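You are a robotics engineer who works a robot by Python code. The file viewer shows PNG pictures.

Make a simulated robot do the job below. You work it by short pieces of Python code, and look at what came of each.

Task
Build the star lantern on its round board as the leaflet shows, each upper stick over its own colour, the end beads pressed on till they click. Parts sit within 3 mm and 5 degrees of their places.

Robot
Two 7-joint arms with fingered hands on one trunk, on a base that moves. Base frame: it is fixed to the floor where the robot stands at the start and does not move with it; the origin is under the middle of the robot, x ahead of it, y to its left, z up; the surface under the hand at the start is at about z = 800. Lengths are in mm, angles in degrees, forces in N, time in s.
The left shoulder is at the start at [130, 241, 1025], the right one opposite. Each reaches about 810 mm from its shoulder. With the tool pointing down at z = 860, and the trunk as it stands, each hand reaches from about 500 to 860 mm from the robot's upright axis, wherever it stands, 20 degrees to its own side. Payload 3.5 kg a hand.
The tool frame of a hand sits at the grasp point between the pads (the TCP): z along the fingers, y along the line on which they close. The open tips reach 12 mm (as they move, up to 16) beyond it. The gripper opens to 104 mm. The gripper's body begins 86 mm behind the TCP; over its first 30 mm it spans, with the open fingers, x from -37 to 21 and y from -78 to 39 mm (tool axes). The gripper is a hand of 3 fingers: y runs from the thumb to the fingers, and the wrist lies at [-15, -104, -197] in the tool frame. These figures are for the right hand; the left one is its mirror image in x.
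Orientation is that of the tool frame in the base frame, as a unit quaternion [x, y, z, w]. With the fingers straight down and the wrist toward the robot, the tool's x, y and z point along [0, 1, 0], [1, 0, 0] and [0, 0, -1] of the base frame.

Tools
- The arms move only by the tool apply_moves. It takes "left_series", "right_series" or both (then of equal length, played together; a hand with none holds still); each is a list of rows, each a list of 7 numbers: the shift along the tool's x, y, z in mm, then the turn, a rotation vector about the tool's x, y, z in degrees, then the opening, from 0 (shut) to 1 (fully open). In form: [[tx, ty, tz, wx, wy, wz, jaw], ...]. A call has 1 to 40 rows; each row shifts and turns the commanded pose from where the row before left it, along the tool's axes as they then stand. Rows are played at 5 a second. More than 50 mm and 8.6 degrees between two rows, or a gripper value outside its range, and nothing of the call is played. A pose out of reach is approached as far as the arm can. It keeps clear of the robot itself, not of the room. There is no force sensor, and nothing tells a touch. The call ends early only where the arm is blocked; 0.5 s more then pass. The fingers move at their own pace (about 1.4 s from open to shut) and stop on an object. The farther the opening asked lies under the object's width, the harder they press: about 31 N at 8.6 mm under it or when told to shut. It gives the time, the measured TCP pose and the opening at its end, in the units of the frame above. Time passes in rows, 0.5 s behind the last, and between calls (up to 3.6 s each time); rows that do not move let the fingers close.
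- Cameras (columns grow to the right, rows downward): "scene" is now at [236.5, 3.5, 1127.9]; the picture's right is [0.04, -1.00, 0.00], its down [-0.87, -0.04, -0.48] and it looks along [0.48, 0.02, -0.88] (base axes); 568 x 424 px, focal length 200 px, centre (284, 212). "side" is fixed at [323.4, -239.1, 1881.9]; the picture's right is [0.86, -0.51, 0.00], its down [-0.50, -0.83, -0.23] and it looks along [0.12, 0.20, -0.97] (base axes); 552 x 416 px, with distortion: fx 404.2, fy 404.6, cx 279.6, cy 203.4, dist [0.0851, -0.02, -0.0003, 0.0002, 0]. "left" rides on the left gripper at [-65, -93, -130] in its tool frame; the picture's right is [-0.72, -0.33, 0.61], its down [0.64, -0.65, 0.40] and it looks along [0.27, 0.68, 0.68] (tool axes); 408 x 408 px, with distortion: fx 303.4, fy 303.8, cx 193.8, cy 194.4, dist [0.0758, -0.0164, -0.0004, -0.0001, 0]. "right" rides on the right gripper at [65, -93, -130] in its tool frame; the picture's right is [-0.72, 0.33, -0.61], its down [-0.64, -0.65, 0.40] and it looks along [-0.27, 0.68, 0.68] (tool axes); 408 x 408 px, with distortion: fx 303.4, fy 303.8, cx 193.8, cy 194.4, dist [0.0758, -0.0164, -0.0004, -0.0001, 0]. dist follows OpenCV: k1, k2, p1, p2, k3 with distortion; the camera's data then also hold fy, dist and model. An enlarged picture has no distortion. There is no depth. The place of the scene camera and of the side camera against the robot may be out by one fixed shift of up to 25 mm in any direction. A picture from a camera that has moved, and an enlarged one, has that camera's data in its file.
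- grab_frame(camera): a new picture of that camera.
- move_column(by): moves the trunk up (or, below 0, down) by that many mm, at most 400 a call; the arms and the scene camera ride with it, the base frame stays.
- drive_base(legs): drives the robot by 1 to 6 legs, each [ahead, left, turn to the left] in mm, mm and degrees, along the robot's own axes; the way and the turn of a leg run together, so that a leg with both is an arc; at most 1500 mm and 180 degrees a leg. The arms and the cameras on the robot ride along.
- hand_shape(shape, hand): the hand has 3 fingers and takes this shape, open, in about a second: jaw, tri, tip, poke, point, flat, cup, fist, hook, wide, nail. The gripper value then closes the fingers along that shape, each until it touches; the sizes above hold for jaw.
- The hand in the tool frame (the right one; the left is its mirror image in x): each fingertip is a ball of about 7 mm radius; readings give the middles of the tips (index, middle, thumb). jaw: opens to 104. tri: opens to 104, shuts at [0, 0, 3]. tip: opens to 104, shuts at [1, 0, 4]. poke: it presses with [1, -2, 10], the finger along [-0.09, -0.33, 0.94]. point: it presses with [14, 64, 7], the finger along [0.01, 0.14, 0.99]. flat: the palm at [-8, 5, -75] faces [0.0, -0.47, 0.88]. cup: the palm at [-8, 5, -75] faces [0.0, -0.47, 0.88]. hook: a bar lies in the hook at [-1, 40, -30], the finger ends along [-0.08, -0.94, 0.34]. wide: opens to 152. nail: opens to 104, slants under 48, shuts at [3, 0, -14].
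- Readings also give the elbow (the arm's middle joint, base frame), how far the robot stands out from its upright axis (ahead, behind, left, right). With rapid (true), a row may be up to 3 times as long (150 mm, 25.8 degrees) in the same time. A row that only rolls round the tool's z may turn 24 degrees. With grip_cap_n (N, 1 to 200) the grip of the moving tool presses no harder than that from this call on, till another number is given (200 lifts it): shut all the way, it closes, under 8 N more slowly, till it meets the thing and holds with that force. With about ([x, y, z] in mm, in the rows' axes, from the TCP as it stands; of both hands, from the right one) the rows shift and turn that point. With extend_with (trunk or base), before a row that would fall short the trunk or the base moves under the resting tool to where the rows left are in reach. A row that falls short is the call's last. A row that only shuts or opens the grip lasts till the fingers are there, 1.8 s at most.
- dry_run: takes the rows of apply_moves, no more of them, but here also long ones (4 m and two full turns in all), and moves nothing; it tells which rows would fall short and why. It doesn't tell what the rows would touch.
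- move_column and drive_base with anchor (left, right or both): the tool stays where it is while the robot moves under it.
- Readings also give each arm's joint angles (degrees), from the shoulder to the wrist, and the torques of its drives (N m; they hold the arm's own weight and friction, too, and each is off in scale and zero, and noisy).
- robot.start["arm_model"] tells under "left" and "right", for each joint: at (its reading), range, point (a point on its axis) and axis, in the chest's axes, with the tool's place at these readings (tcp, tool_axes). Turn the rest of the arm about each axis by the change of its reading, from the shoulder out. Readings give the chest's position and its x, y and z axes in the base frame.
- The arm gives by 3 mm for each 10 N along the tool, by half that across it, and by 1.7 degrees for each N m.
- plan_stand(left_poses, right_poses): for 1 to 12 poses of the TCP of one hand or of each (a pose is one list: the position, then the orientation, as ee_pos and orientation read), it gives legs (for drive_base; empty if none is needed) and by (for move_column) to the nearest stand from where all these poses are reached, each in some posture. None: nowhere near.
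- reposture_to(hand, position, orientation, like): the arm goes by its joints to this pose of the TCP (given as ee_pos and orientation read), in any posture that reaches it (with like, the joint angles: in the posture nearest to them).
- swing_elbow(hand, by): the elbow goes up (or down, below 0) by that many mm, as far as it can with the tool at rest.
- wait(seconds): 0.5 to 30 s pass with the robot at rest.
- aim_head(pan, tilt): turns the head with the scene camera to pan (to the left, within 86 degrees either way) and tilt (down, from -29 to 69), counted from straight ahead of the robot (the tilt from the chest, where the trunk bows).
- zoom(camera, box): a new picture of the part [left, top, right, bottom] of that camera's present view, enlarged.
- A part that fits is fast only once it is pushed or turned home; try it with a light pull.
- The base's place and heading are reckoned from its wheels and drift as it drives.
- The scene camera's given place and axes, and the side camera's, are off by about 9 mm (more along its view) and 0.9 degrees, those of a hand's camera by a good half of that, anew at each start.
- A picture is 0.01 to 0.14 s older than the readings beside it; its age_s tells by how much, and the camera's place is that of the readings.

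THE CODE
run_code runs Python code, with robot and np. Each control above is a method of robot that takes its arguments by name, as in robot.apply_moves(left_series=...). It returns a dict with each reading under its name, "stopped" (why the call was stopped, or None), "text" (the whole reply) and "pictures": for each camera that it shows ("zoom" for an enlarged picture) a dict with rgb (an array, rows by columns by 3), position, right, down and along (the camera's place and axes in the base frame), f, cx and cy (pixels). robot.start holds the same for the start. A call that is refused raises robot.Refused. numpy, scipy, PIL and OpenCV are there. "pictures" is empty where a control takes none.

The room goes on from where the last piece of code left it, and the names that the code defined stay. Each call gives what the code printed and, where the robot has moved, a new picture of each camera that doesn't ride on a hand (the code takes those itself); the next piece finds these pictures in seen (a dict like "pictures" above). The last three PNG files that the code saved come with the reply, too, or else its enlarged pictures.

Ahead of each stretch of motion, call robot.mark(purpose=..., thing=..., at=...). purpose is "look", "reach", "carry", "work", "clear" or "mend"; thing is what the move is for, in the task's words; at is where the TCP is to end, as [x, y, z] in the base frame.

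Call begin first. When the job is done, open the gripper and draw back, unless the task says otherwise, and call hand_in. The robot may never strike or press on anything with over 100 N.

Request:
begin()

```text
The code runs in /workdir/runs/start0.
time: 0.0
left_ee_pos: [492.4, 112.4, 1148.5]
left_orientation: [0.707, 0.707, 0.0, -0.001]
left_width: 103.9
left_shape: jaw
left_fingertips: [[-6.1, 58.2, 2.8], [11.8, 59.1, 4.4], [-0.7, -58.3, 1.5]]
left_joint angles: [139.0, 26.7, -62.6, 97.2, 87.4, -115.2, 68.7]
left_joint torques: [13.17, -0.2, 2.78, -1.91, -0.41, 0.33, 0.01]
left_elbow: [363.8, 352.0, 1180.9]
right_ee_pos: [400.5, -311.5, 1042.3]
right_orientation: [0.707, 0.707, 0.001, -0.001]
right_width: 103.5
right_shape: jaw
right_fingertips: [[6.0, 57.7, 3.2], [-11.1, 58.7, 4.3], [0.0, -59.3, 1.8]]
right_joint angles: [105.7, 71.2, -28.7, 133.0, 97.5, -115.2, 56.9]
right_joint torques: [6.16, 0.17, 3.43, -1.72, -0.51, 0.46, 0.03]
right_elbow: [241.1, -521.2, 1043.6]
trunk travel left (down, up): [-125.0, 629.0]
robot x, y, heading: [1.4, -0.3, -0.1]
stands out: [569.0, 240.0, 426.0, 596.0]
chest position: [110.8, 1.3, 1029.5]
chest axes: [[0.9513, 0.0, -0.3083], [0.0, 1.0, 0.0], [0.3083, 0.0, 0.9513]]
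head pan, tilt: [2.4, 61.1]
at 0 s; pictures: scene, side
```

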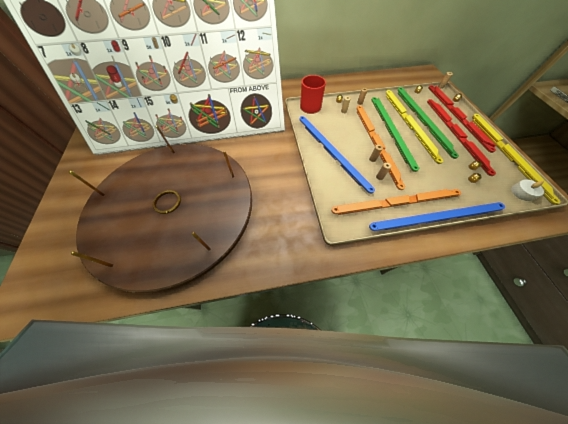

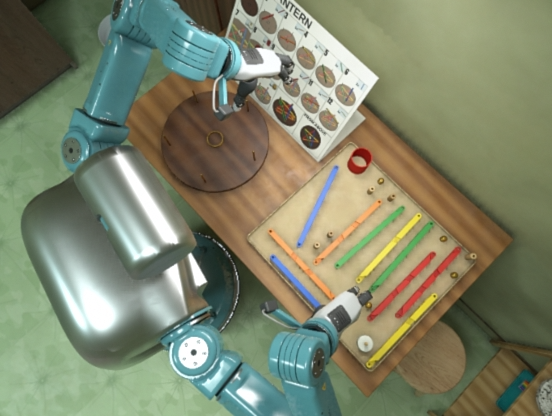

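```python
import numpy as np, cv2
from PIL import Image
print(robot.start.keys())
print(robot.start['arm_model'])
for k,v in robot.start['pictures'].items():
    print(k,{a:b for a,b in v.items() if a!='rgb'}, v['rgb'].shape)
z=robot.zoom(camera='scene',box=[20,0,300,160])
print(z['text'])
print({a:b for a,b in z['pictures']['zoom'].items() if a!='rgb'}, z['pictures']['zoom']['rgb'].shape)
z=robot.zoom(camera='side',box=[220,0,390,170])
```

```text
dict_keys(['stopped', 'text', 'time', 'left_ee_pos', 'left_orientation', 'left_width', 'left_shape', 'left_fingertips', 'left_joint angles', 'left_joint torques', 'left_elbow', 'right_ee_pos', 'right_orientation', 'right_width', 'right_shape', 'right_fingertips', 'right_joint angles', 'right_joint torques', 'right_elbow', 'trunk travel left (down, up)', 'robot x, y, heading', 'stands out', 'chest position', 'chest axes', 'head pan, tilt', 'pictures', 'arm_model'])
{'left': {'at': [138.96, 26.67, -62.55, 97.19, 87.44, -115.17, 68.66], 'range': [[-66.0, 170.0], [-23.0, 147.0], [-147.0, 147.0], [2.0, 144.0], [-164.0, 164.0], [-115.0, 115.0], [-172.0, 172.0]], 'point': [[20.0, 173.5, 0.0], [20.0, 240.5, 0.0], [73.1, 281.1, 61.0], [194.5, 353.1, 220.6], [196.8, 287.9, 287.8], [166.7, 128.3, 385.0], [211.7, 128.3, 353.5]], 'axis': [[0.0, -1.0, 0.0], [-0.7542, 0.0, 0.6566], [-0.5868, -0.4488, -0.674], [0.8051, -0.4119, -0.4267], [0.159, 0.843, -0.5139], [-0.5348, -0.364, -0.7625], [-0.8187, 0.0, 0.5742]], 'slides': [False, False, False, False, False, False, False], 'tcp': [326.8, 113.2, 229.6], 'tool_axes': [[0.0, 1.0, 0.0], [0.9513, 0.0, 0.3082], [0.3082, 0.0, -0.9513]]}, 'right': {'at': [105.66, 71.25, -28.65, 133.04, 97.52, -115.16, 56.94], 'range': [[-66.0, 170.0], [-23.0, 147.0], [-147.0, 147.0], [2.0, 144.0], [-164.0, 164.0],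 [-115.0, 115.0], [-172.0, 172.0]], 'point': [[20.0, -173.5, 0.0], [20.0, -240.5, 0.0], [48.0, -326.2, 7.8], [119.1, -521.7, 54.0], [123.8, -470.9, 132.5], [111.5, -327.3, 255.1], [156.5, -327.3, 223.5]], 'axis': [[0.0, -1.0, 0.0], [0.2699, 0.0, -0.9629], [0.3096, -0.9469, 0.0868], [-0.9295, -0.2821, 0.2375], [-0.0648, 0.759, 0.6479], [0.4815, -0.5449, 0.6865], [0.8186, -0.0001, -0.5743]], 'slides': [False, False, False, False, False, False, False], 'tcp': [271.6, -312.2, 99.7], 'tool_axes': [[-0.0004, 1.0, -0.0007], [0.9513, 0.0006, 0.3082], [0.3082, -0.0005, -0.9513]]}}
scene {'position': array([ 236.5,    3.5, 1127.9]), 'right': array([ 0.0414, -0.9991,  0.    ]), 'down': array([-0.8744, -0.0363, -0.4839]), 'along': array([ 0.4835,  0.02  , -0.8751]), 'f': 200.1, 'cx': 284.0, 'cy': 212.0, 'age_s': 0.032} (424, 568, 3)
right {'position': array([ 306.7, -246.9, 1171.9]), 'right': array([ 0.3271, -0.7186,  0.6137]), 'down': array([-0.6523, -0.6416, -0.4036]), 'along': array([ 0.6838, -0.2682, -0.6786]), 'f': 303.4, 'cx': 193.8, 'cy': 194.4, 'fy': 303.8, 'dist': array([ 0.0758, -0.0164, -0.0004, -0.0001,  0.    ]), 'model': 'radial', 'age_s': 0.039} (408, 408, 3)
left {'position': array([ 400. ,   48.8, 1278.2]), 'right': array([-0.3255, -0.7194, -0.6135]), 'down': array([-0.652 ,  0.6406, -0.4055]), 'along': array([ 0.6848,  0.2681, -0.6776]), 'f': 303.4, 'cx': 193.8, 'cy': 194.4, 'fy': 303.8, 'dist': array([ 0.0758, -0.0164, -0.0004, -0.0001,  0.    ]), 'model': 'radial', 'age_s': 0.034} (408, 408, 3)
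side {'position': array([ 323.4, -239.1, 1881.9]), 'right': array([ 0.8572, -0.5149,  0.    ]), 'down': array([-0.5007, -0.8336, -0.2333]), 'along': array([ 0.1201,  0.2   , -0.9724]), 'f': 404.2, 'cx': 279.6, 'cy': 203.4, 'fy': 404.6, 'dist': array([ 0.0851, -0.02  , -0.0003,  0.0002,  0.    ]), 'model': 'radial', 'age_s': 0.086} (416, 552, 3)
2.03 times; it has an f, cx and cy of its own
{'position': array([ 236.5,    3.5, 1127.9]), 'right': array([ 0.0414, -0.9991,  0.    ]), 'down': array([-0.8744, -0.0363, -0.4839]), 'along': array([ 0.4835,  0.02  , -0.8751]), 'f': 405.9, 'cx': 535.5, 'cy': 430.1, 'age_s': 0.032} (424, 568, 3)
at 0 s; pictures: 002_zoom.png, 003_zoom.png
```

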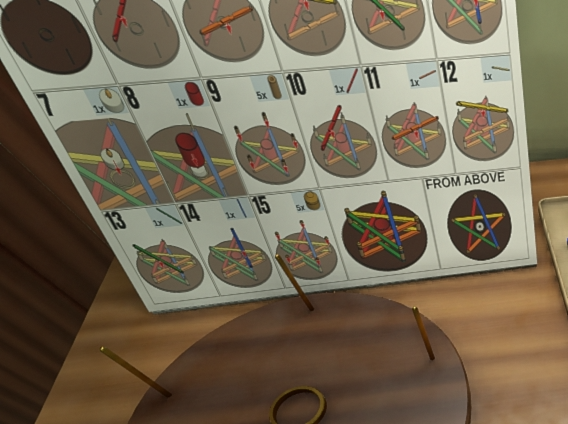

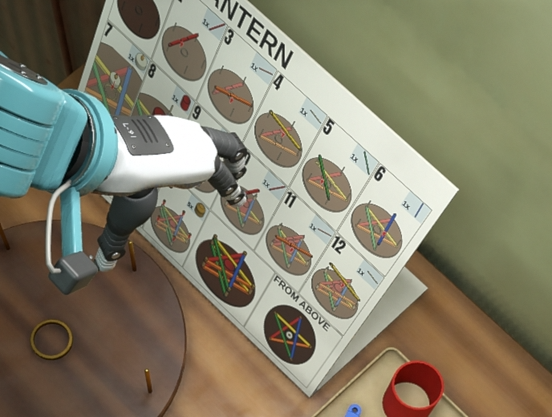

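```python
def save(p,name,scale=1):
    im=Image.fromarray(p['rgb'] if isinstance(p,dict) else p)
    if scale!=1: im=im.resize((int(im.width*scale),int(im.height*scale)),Image.LANCZOS)
    im.save(name)
def zoom(cam,box):
    return robot.zoom(camera=cam,box=[int(b) for b in box])['pictures']['zoom']
def grab(cam):
    return robot.grab_frame(camera=cam)['pictures'][cam]
S0=robot.start['pictures']
# keep enlarged views of the present scene view first
Z0={}
for i,(x,y) in enumerate([(x,y) for y in (60,130,200) for x in (50,140,280,370,460)]):
    Z0[(x,y)]=zoom('scene',[x,y,x+107,y+80])
L=grab('left');R=grab('right')
save(np.hstack([L['rgb'],R['rgb']]),'a.png',1.5)
z=zoom('scene',[280,60,568,276]); save(z,'b.png',2)
z=zoom('side',[240,140,490,390]); save(z,'c.png',2)
```

```text
at 0 s; pictures: a.png, b.png, c.png
```

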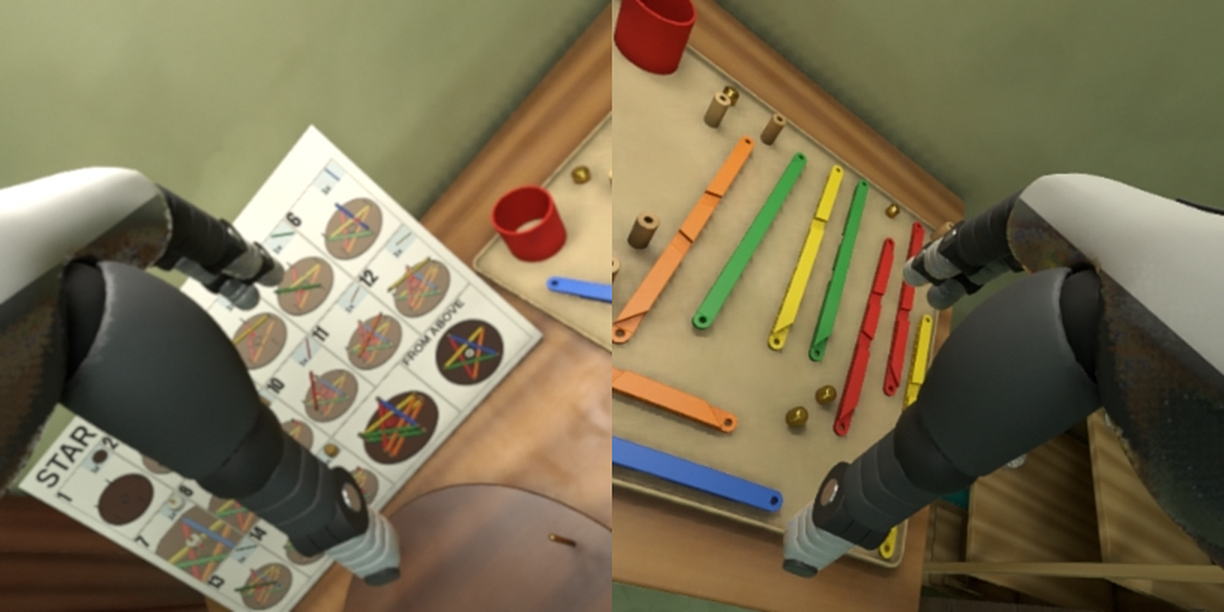

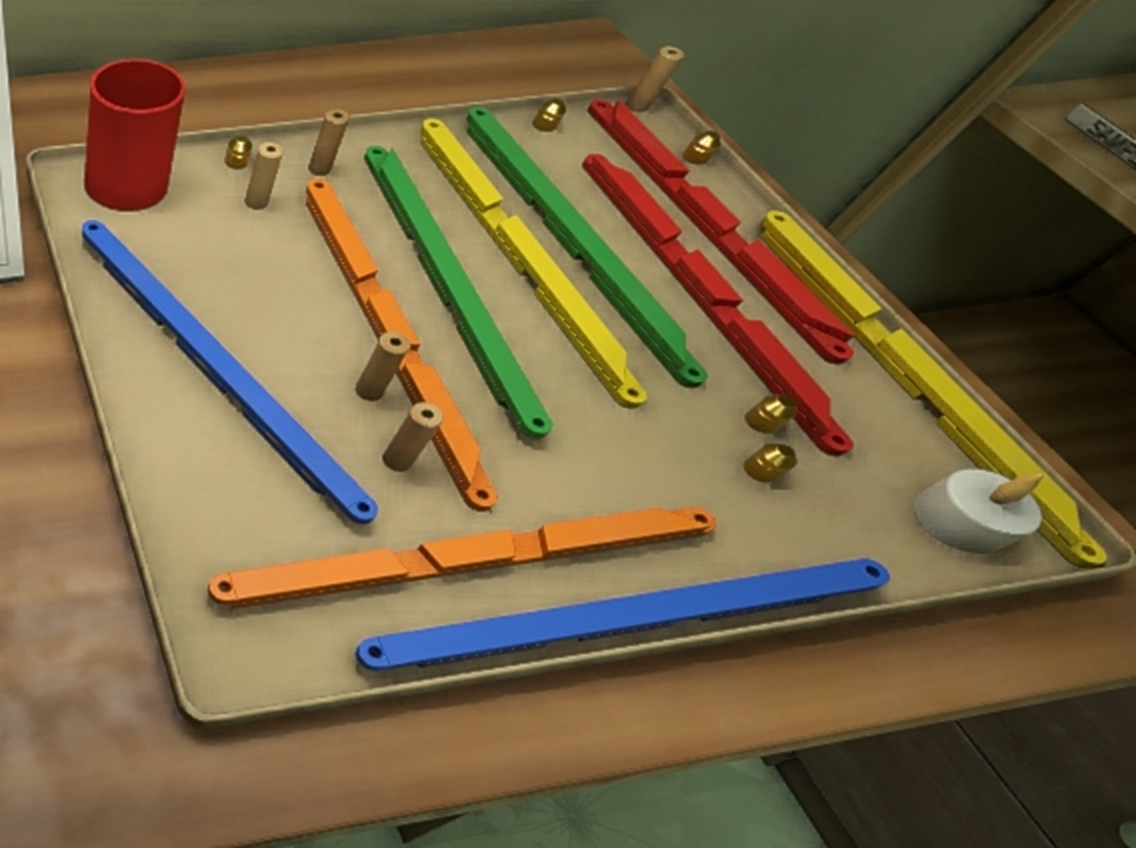

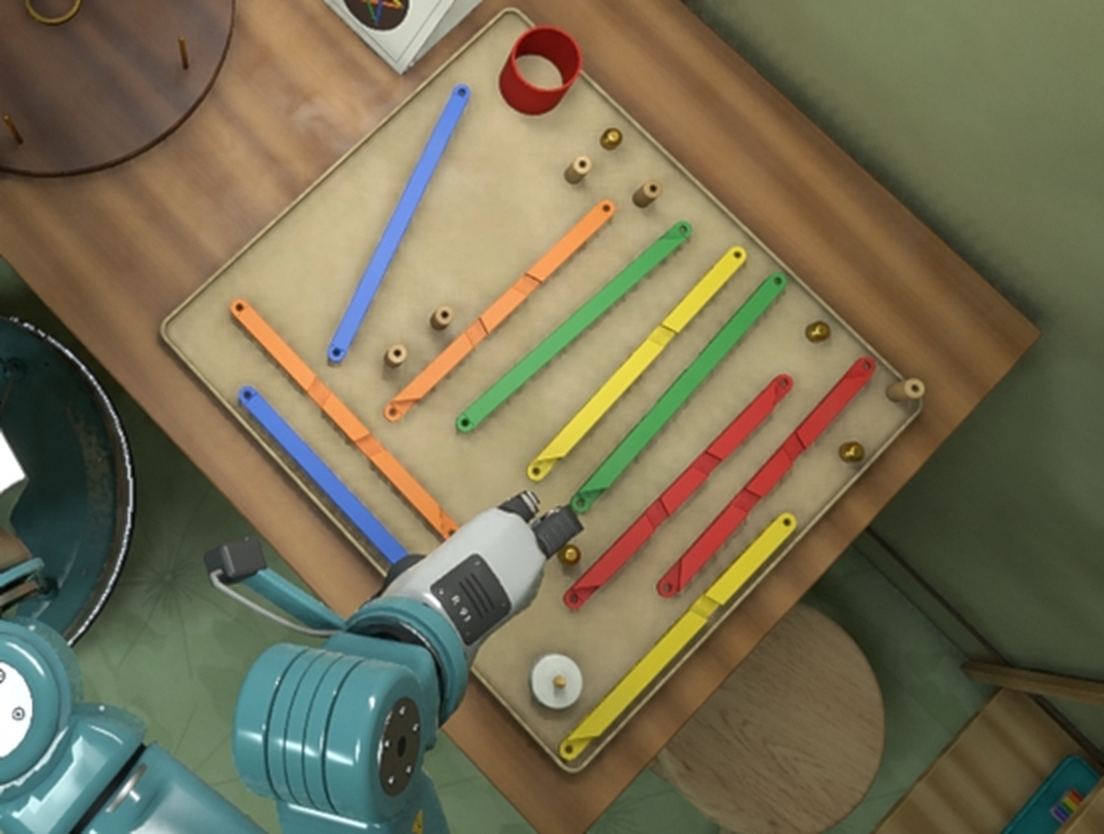

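```python
robot.mark(purpose='look',thing='leaflet',at=[492,112,1148])
r=robot.aim_head(pan=22,tilt=30)
print(r['text'])
p=grab('scene'); save(p,'a.png',2)
```

```text
time: 1.4
left_ee_pos: [492.5, 112.4, 1148.5]
left_orientation: [0.707, 0.707, 0.0, -0.001]
left_width: 103.9
left_shape: jaw
left_fingertips: [[-6.1, 58.2, 2.8], [11.8, 59.1, 4.4], [-0.7, -58.3, 1.5]]
left_joint angles: [139.0, 26.7, -62.6, 97.2, 87.4, -115.2, 68.7]
left_joint torques: [13.18, -0.37, 2.82, -2.03, -0.4, 0.34, 0.01]
left_elbow: [363.8, 352.0, 1180.9]
right_ee_pos: [400.5, -311.5, 1042.3]
right_orientation: [0.707, 0.707, 0.001, -0.001]
right_width: 103.5
right_shape: jaw
right_fingertips: [[6.0, 57.7, 3.2], [-11.1, 58.7, 4.3], [0.0, -59.3, 1.8]]
right_joint angles: [105.7, 71.2, -28.7, 133.0, 97.5, -115.2, 56.9]
right_joint torques: [6.11, 0.23, 3.45, -1.78, -0.51, 0.45, 0.03]
right_elbow: [241.1, -521.2, 1043.6]
trunk travel left (down, up): [-125.0, 629.0]
robot x, y, heading: [1.4, -0.3, -0.1]
stands out: [569.0, 240.0, 426.0, 596.0]
chest position: [110.8, 1.3, 1029.5]
chest axes: [[0.9513, 0.0, -0.3083], [0.0, 1.0, 0.0], [0.3083, 0.0, 0.9513]]
head pan, tilt: [21.9, 30.0]
at 1 s; pictures: scene, side, a.png
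```

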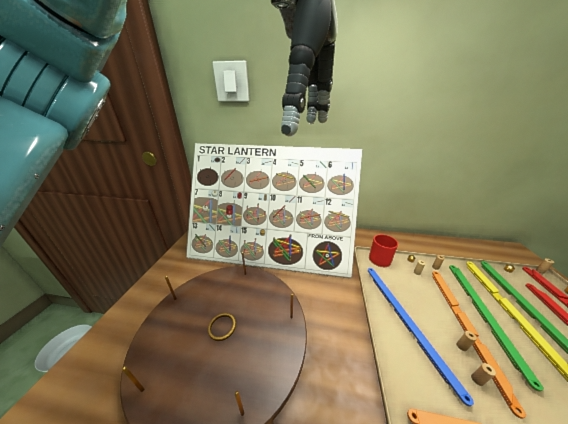

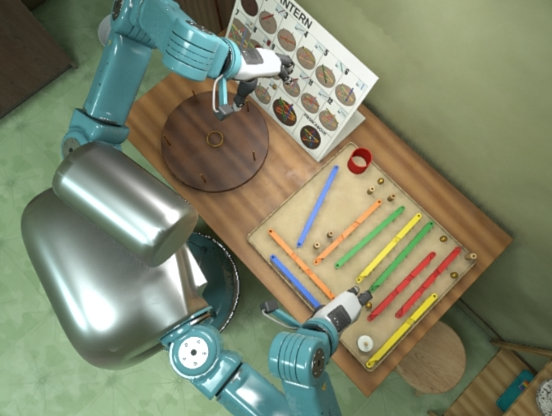

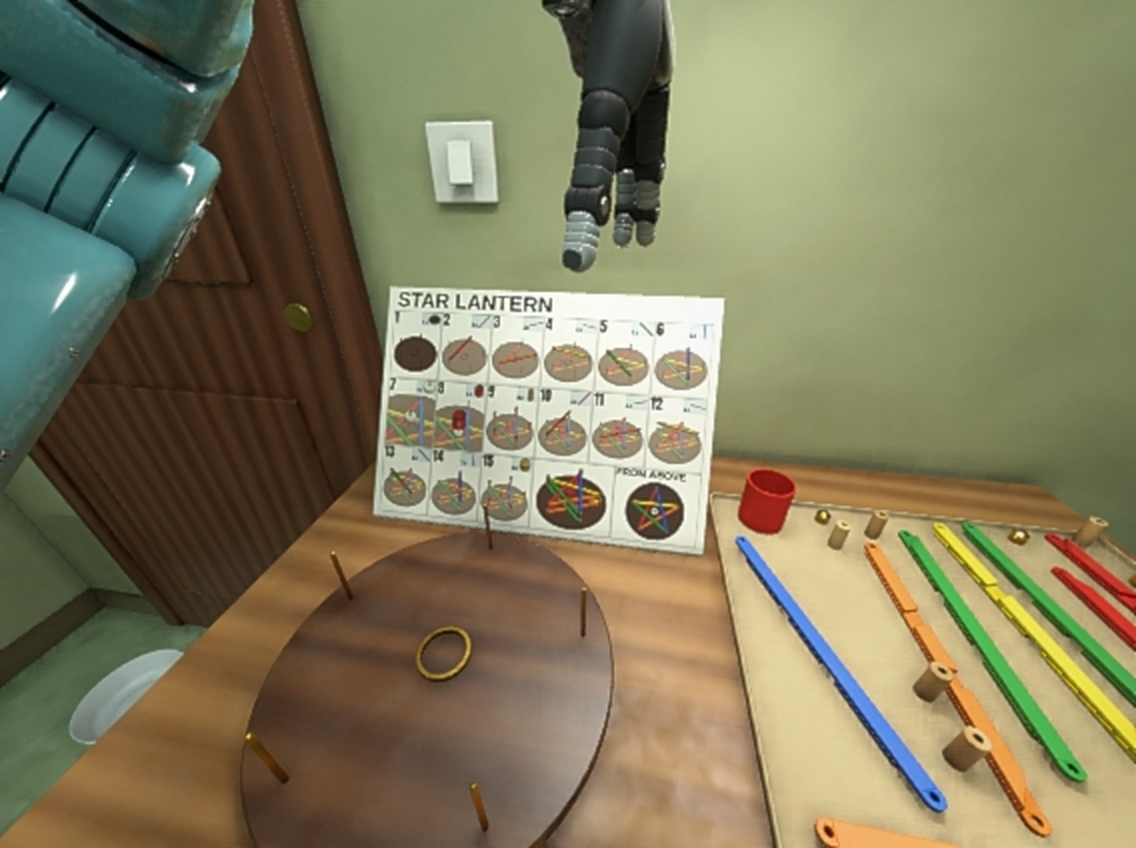

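```python
z=zoom('scene',[188,148,282,218]); save(z,'a.png',2)
z=zoom('scene',[268,152,362,222]); save(z,'b.png',2)
z=zoom('scene',[186,192,280,262]); save(z,'c.png',2)
```

```text
at 1 s; pictures: a.png, b.png, c.png
```

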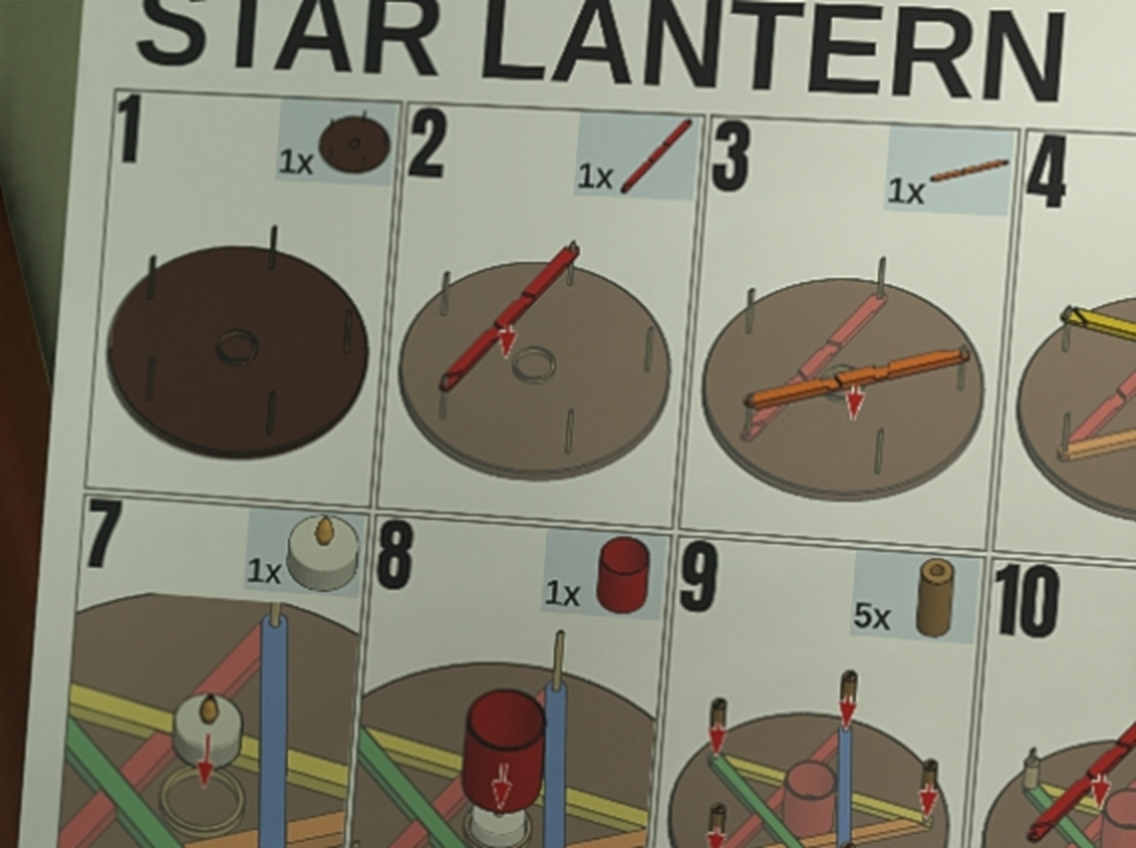

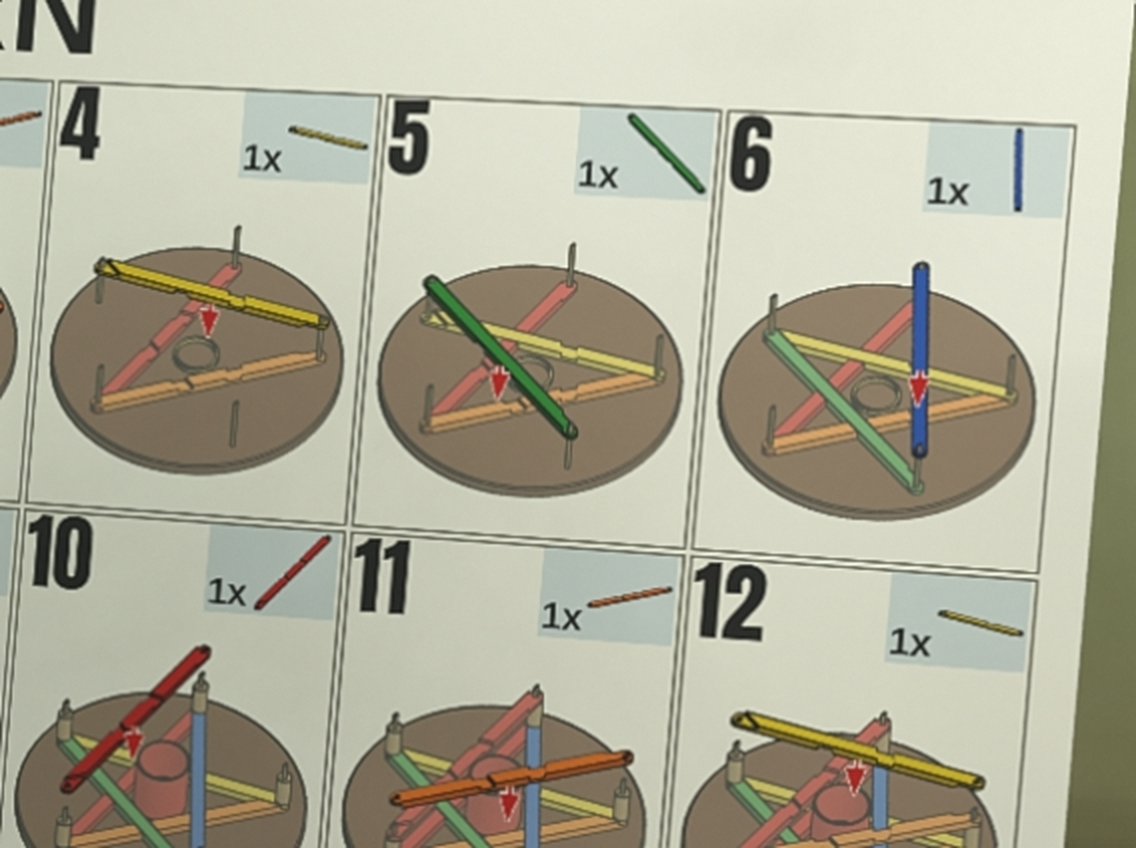

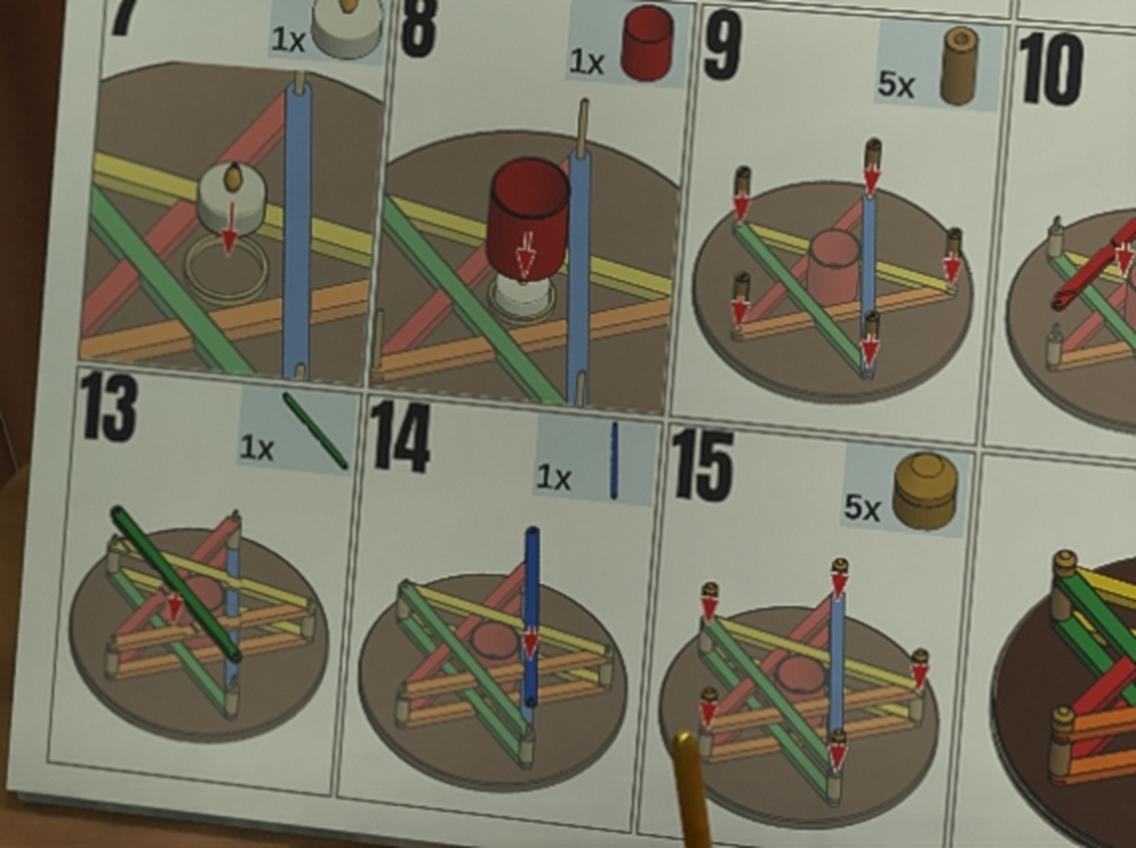

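```python
z=zoom('scene',[262,205,356,275]); save(z,'a.png',2)
z=zoom('left',[225,175,345,325]); save(z,'b.png',2.5)
z=zoom('left',[160,110,300,250]); save(z,'c.png',2.5)
```

```text
at 1 s; pictures: a.png, b.png, c.png
```

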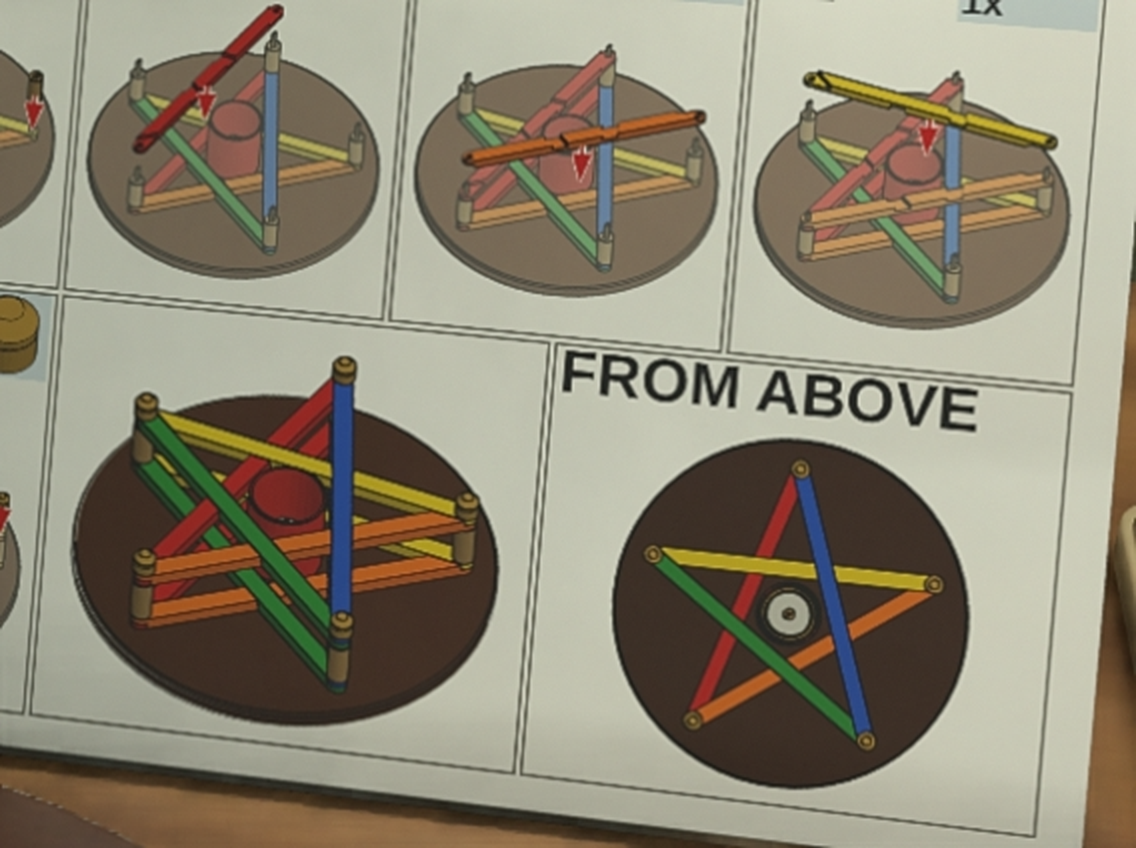

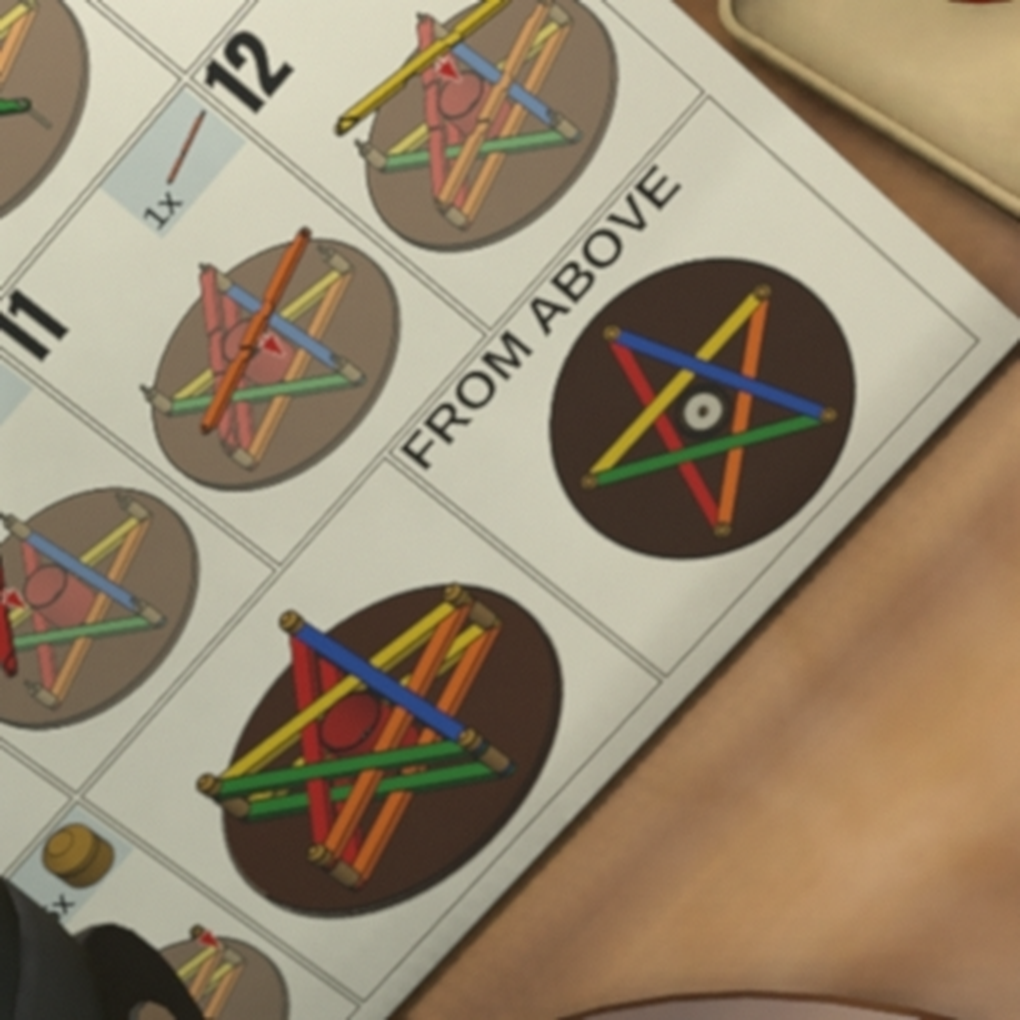

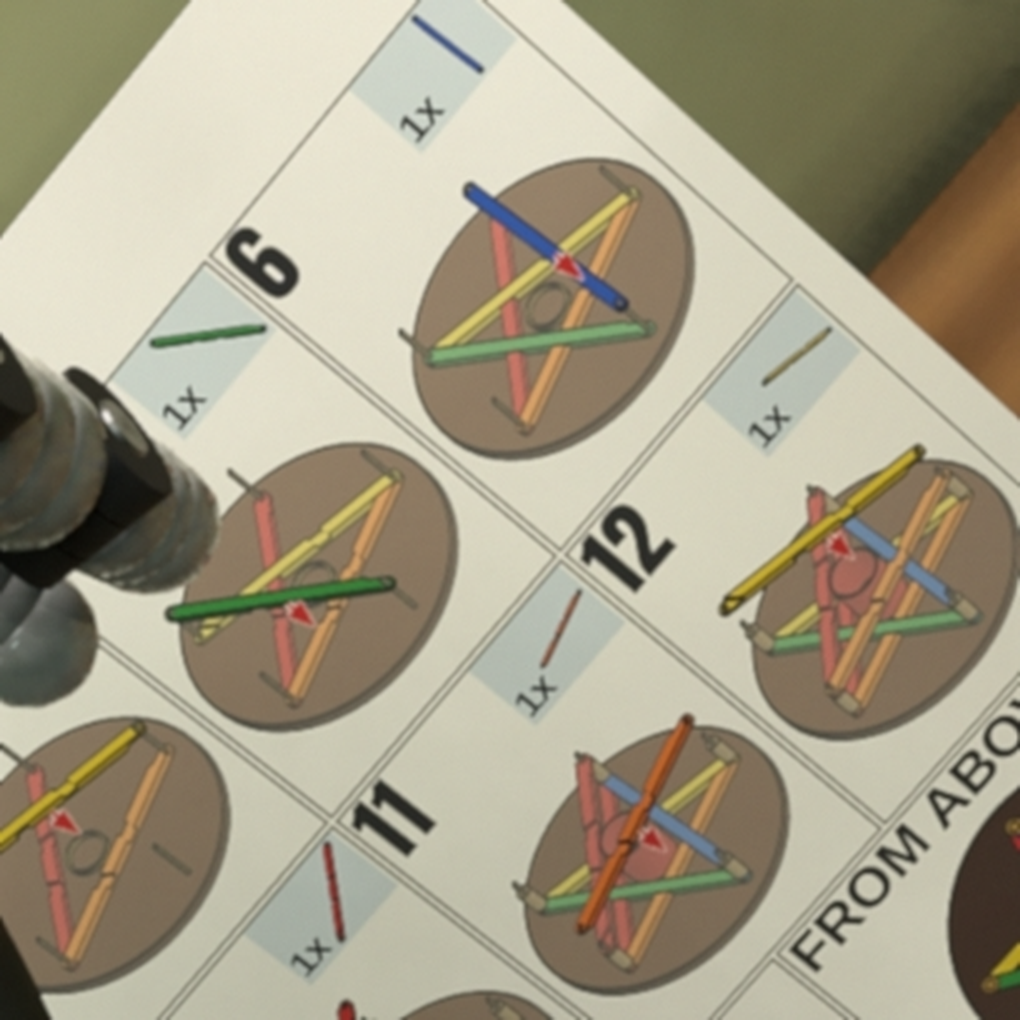

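```python
from scipy.spatial.transform import Rotation as Rot
def ray(p,u,v):
    fx=p['f'];fy=p.get('fy',fx)
    x=(u-p['cx'])/fx;y=(v-p['cy'])/fy
    if 'dist' in p:
        K=np.array([[fx,0,p['cx']],[0,fy,p['cy']],[0,0,1.]])
        x,y=cv2.undistortPoints(np.array([[[u,v]]],float),K,np.array(p['dist']))[0,0]
    d=x*np.array(p['right'])+y*np.array(p['down'])+np.array(p['along'])
    return np.array(p['position'],float),d/np.linalg.norm(d)
def onz(p,u,v,z):
    o,d=ray(p,u,v); return o+d*(z-o[2])/d[2]
def tri(rays):
    A=np.zeros((3,3));b=np.zeros(3)
    for o,d in rays:
        M=np.eye(3)-np.outer(d,d);A+=M;b+=M@o
    X=np.linalg.solve(A,b)
    return X,[round(float(np.linalg.norm((np.eye(3)-np.outer(d,d))@(X-o))),1) for o,d in rays]
sc=S0['scene'];sd=S0['side']
np.set_printoptions(precision=1,suppress=True,linewidth=200)
for n,(a,b) in dict(ring=((167,202),(215,138)),blue1a=((303,120),(344.5,168)),blue1b=((371,189),(316,220)),or1a=((336,209),(294,210)),shade=((313,79),(363,152)),candle=((528,188),(366,295)),yel2b=((555,200),(369,310))).items():
    print(n,onz(sc,*a,810))
def s2(u,v): return (240+u/1104*250,140+v/1104*250-0*0)
for n,uv in dict(pA=(173,151),pD=(102,193),pB=(110,264),pE=(209,248),pC=(232,176),tray_nl=(328,245),tray_fl=(287,99),tray_fr=(450,82),tray_nr=(568,203),tab_nl=(0,342),tab_nr=(568,234),tab_fr=(434,65),leaf_l=(93,154),leaf_r=(285,131)).items():
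    print(n,onz(sc,*uv,805))
for n,uv in dict(ring=(215,138),tray_nl=(249,238),tray_fl=(351,143),tray_fr=(478,256),tray_nr=(374,369),tab_fr=(511,240),tab_nr=(368,394),tab_nl=(130,102),leaf_r=(319,161),leaf_tr=(379,78)).items():
    print(n,onz(sd,*uv,805))
P1=grab('scene')
z=zoom('side',[155,80,275,200]); save(z,'a.png',2)
z=zoom('scene',[110,245,320,424]); save(z,'b.png',2)
```

```text
ring [424.4 229.9 810. ]
blue1a [669.8 -24.8 810. ]
blue1b [ 470.  -155.6  810. ]
or1a [422.4 -84.1 810. ]
shade [851.5 -54.3 810. ]
candle [ 485.1 -461.   810. ]
yel2b [ 458.9 -496.6  810. ]
pA [559.2 263.2 805. ]
pD [442.5 366.5 805. ]
pB [307.6 287.2 805. ]
pE [340.8 133.7 805. ]
pC [494.7 120.8 805. ]
tray_nl [354.3 -66.1 805. ]
tray_fl [761.2  17.2 805. ]
tray_fr [ 861.8 -448.7  805. ]
tray_nr [ 456.6 -524.9  805. ]
tab_nl [197.6 387.5 805. ]
tab_nr [ 391.7 -484.2  805. ]
tab_fr [ 955.4 -432.9  805. ]
leaf_l [543. 436. 805.]
leaf_r [634.7  17.6 805. ]
ring [397.4 240.2 805. ]
tray_nl [337.  -57.1 805. ]
tray_fl [719.8  28.9 805. ]
tray_fr [ 827.1 -404.7  805. ]
tray_nr [ 439.9 -495.3  805. ]
tab_fr [ 924.7 -413.8  805. ]
tab_nr [ 395.8 -533.4  805. ]
tab_nl [242.5 459.3 805. ]
leaf_r [614.1  30.2 805. ]
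leaf_tr [898.8 155.4 805. ]
at 1 s; pictures: a.png, b.png
```

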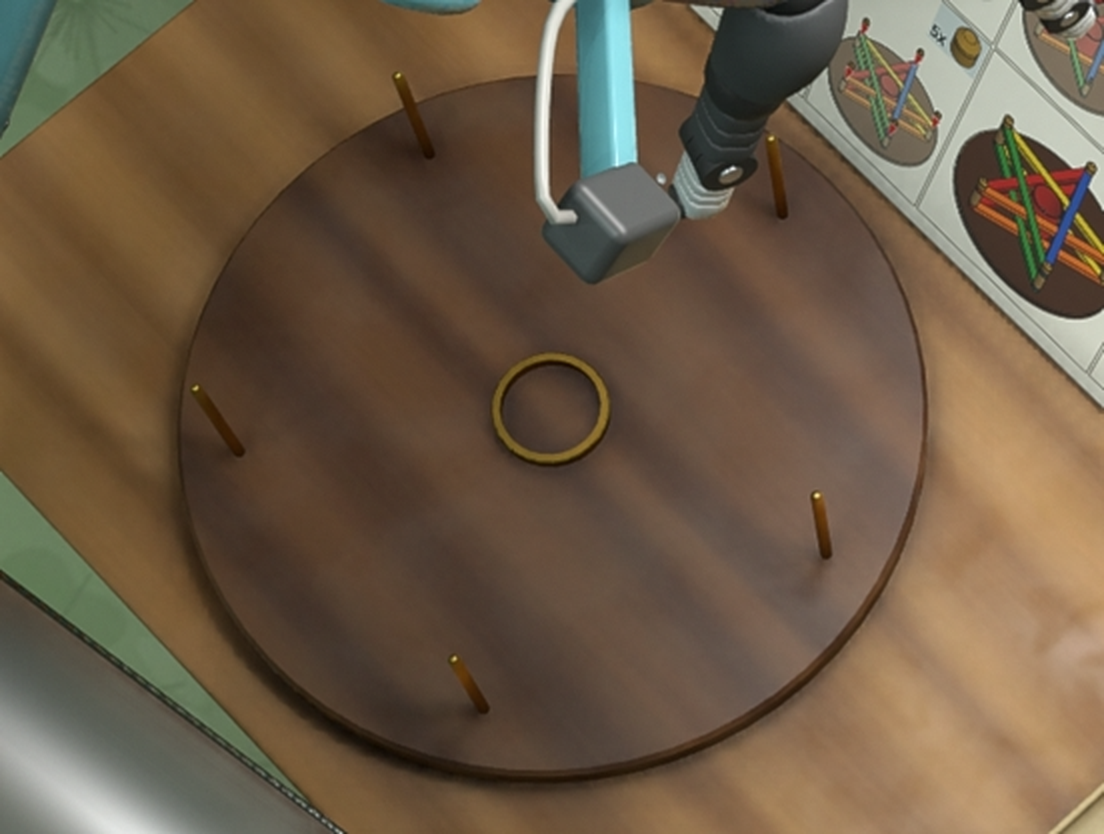

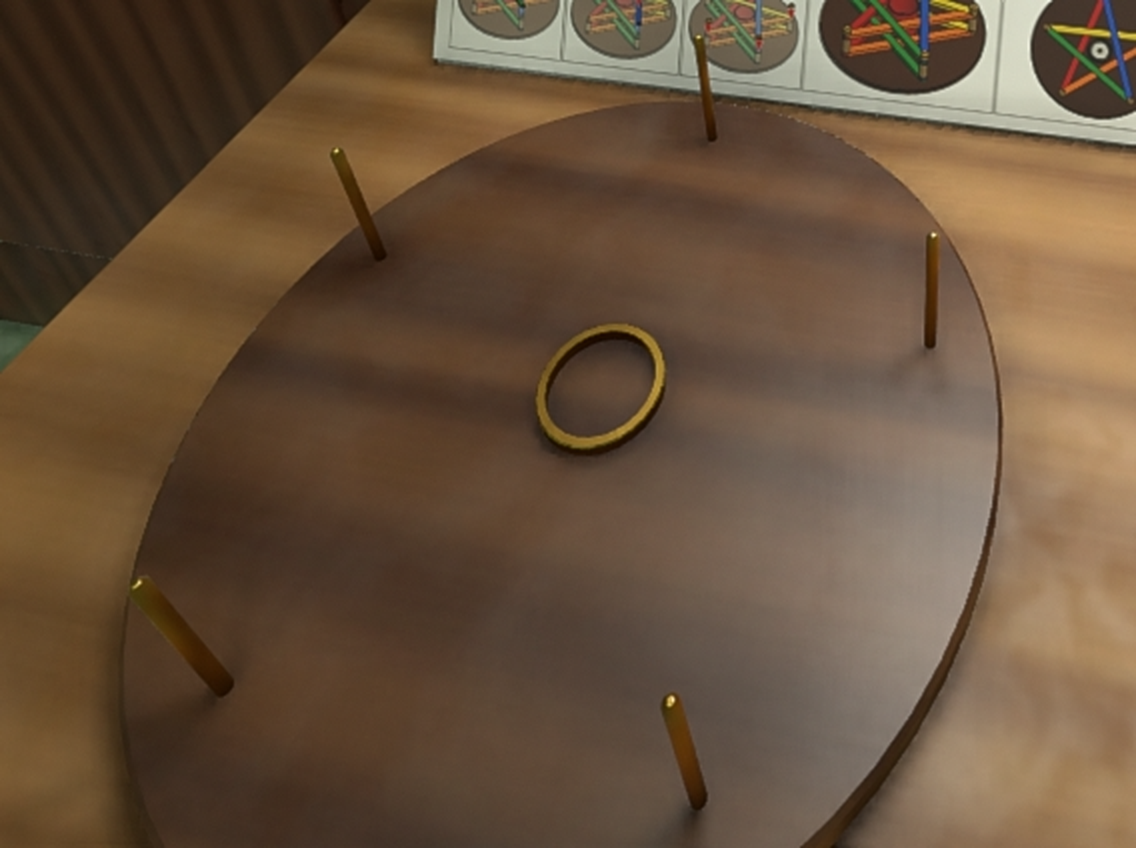

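```python
a=np.vstack([np.hstack([Z0[(x,y)]['rgb'] for x in (280,370,460)]) for y in (60,130,200)])
save(a,'a.png')
z=zoom('right',[0,200,140,360]); save(z,'b.png',2.5)
z=zoom('right',[60,90,230,300]); save(z,'c.png',2.5)
```

```text
at 1 s; pictures: a.png, b.png, c.png
```

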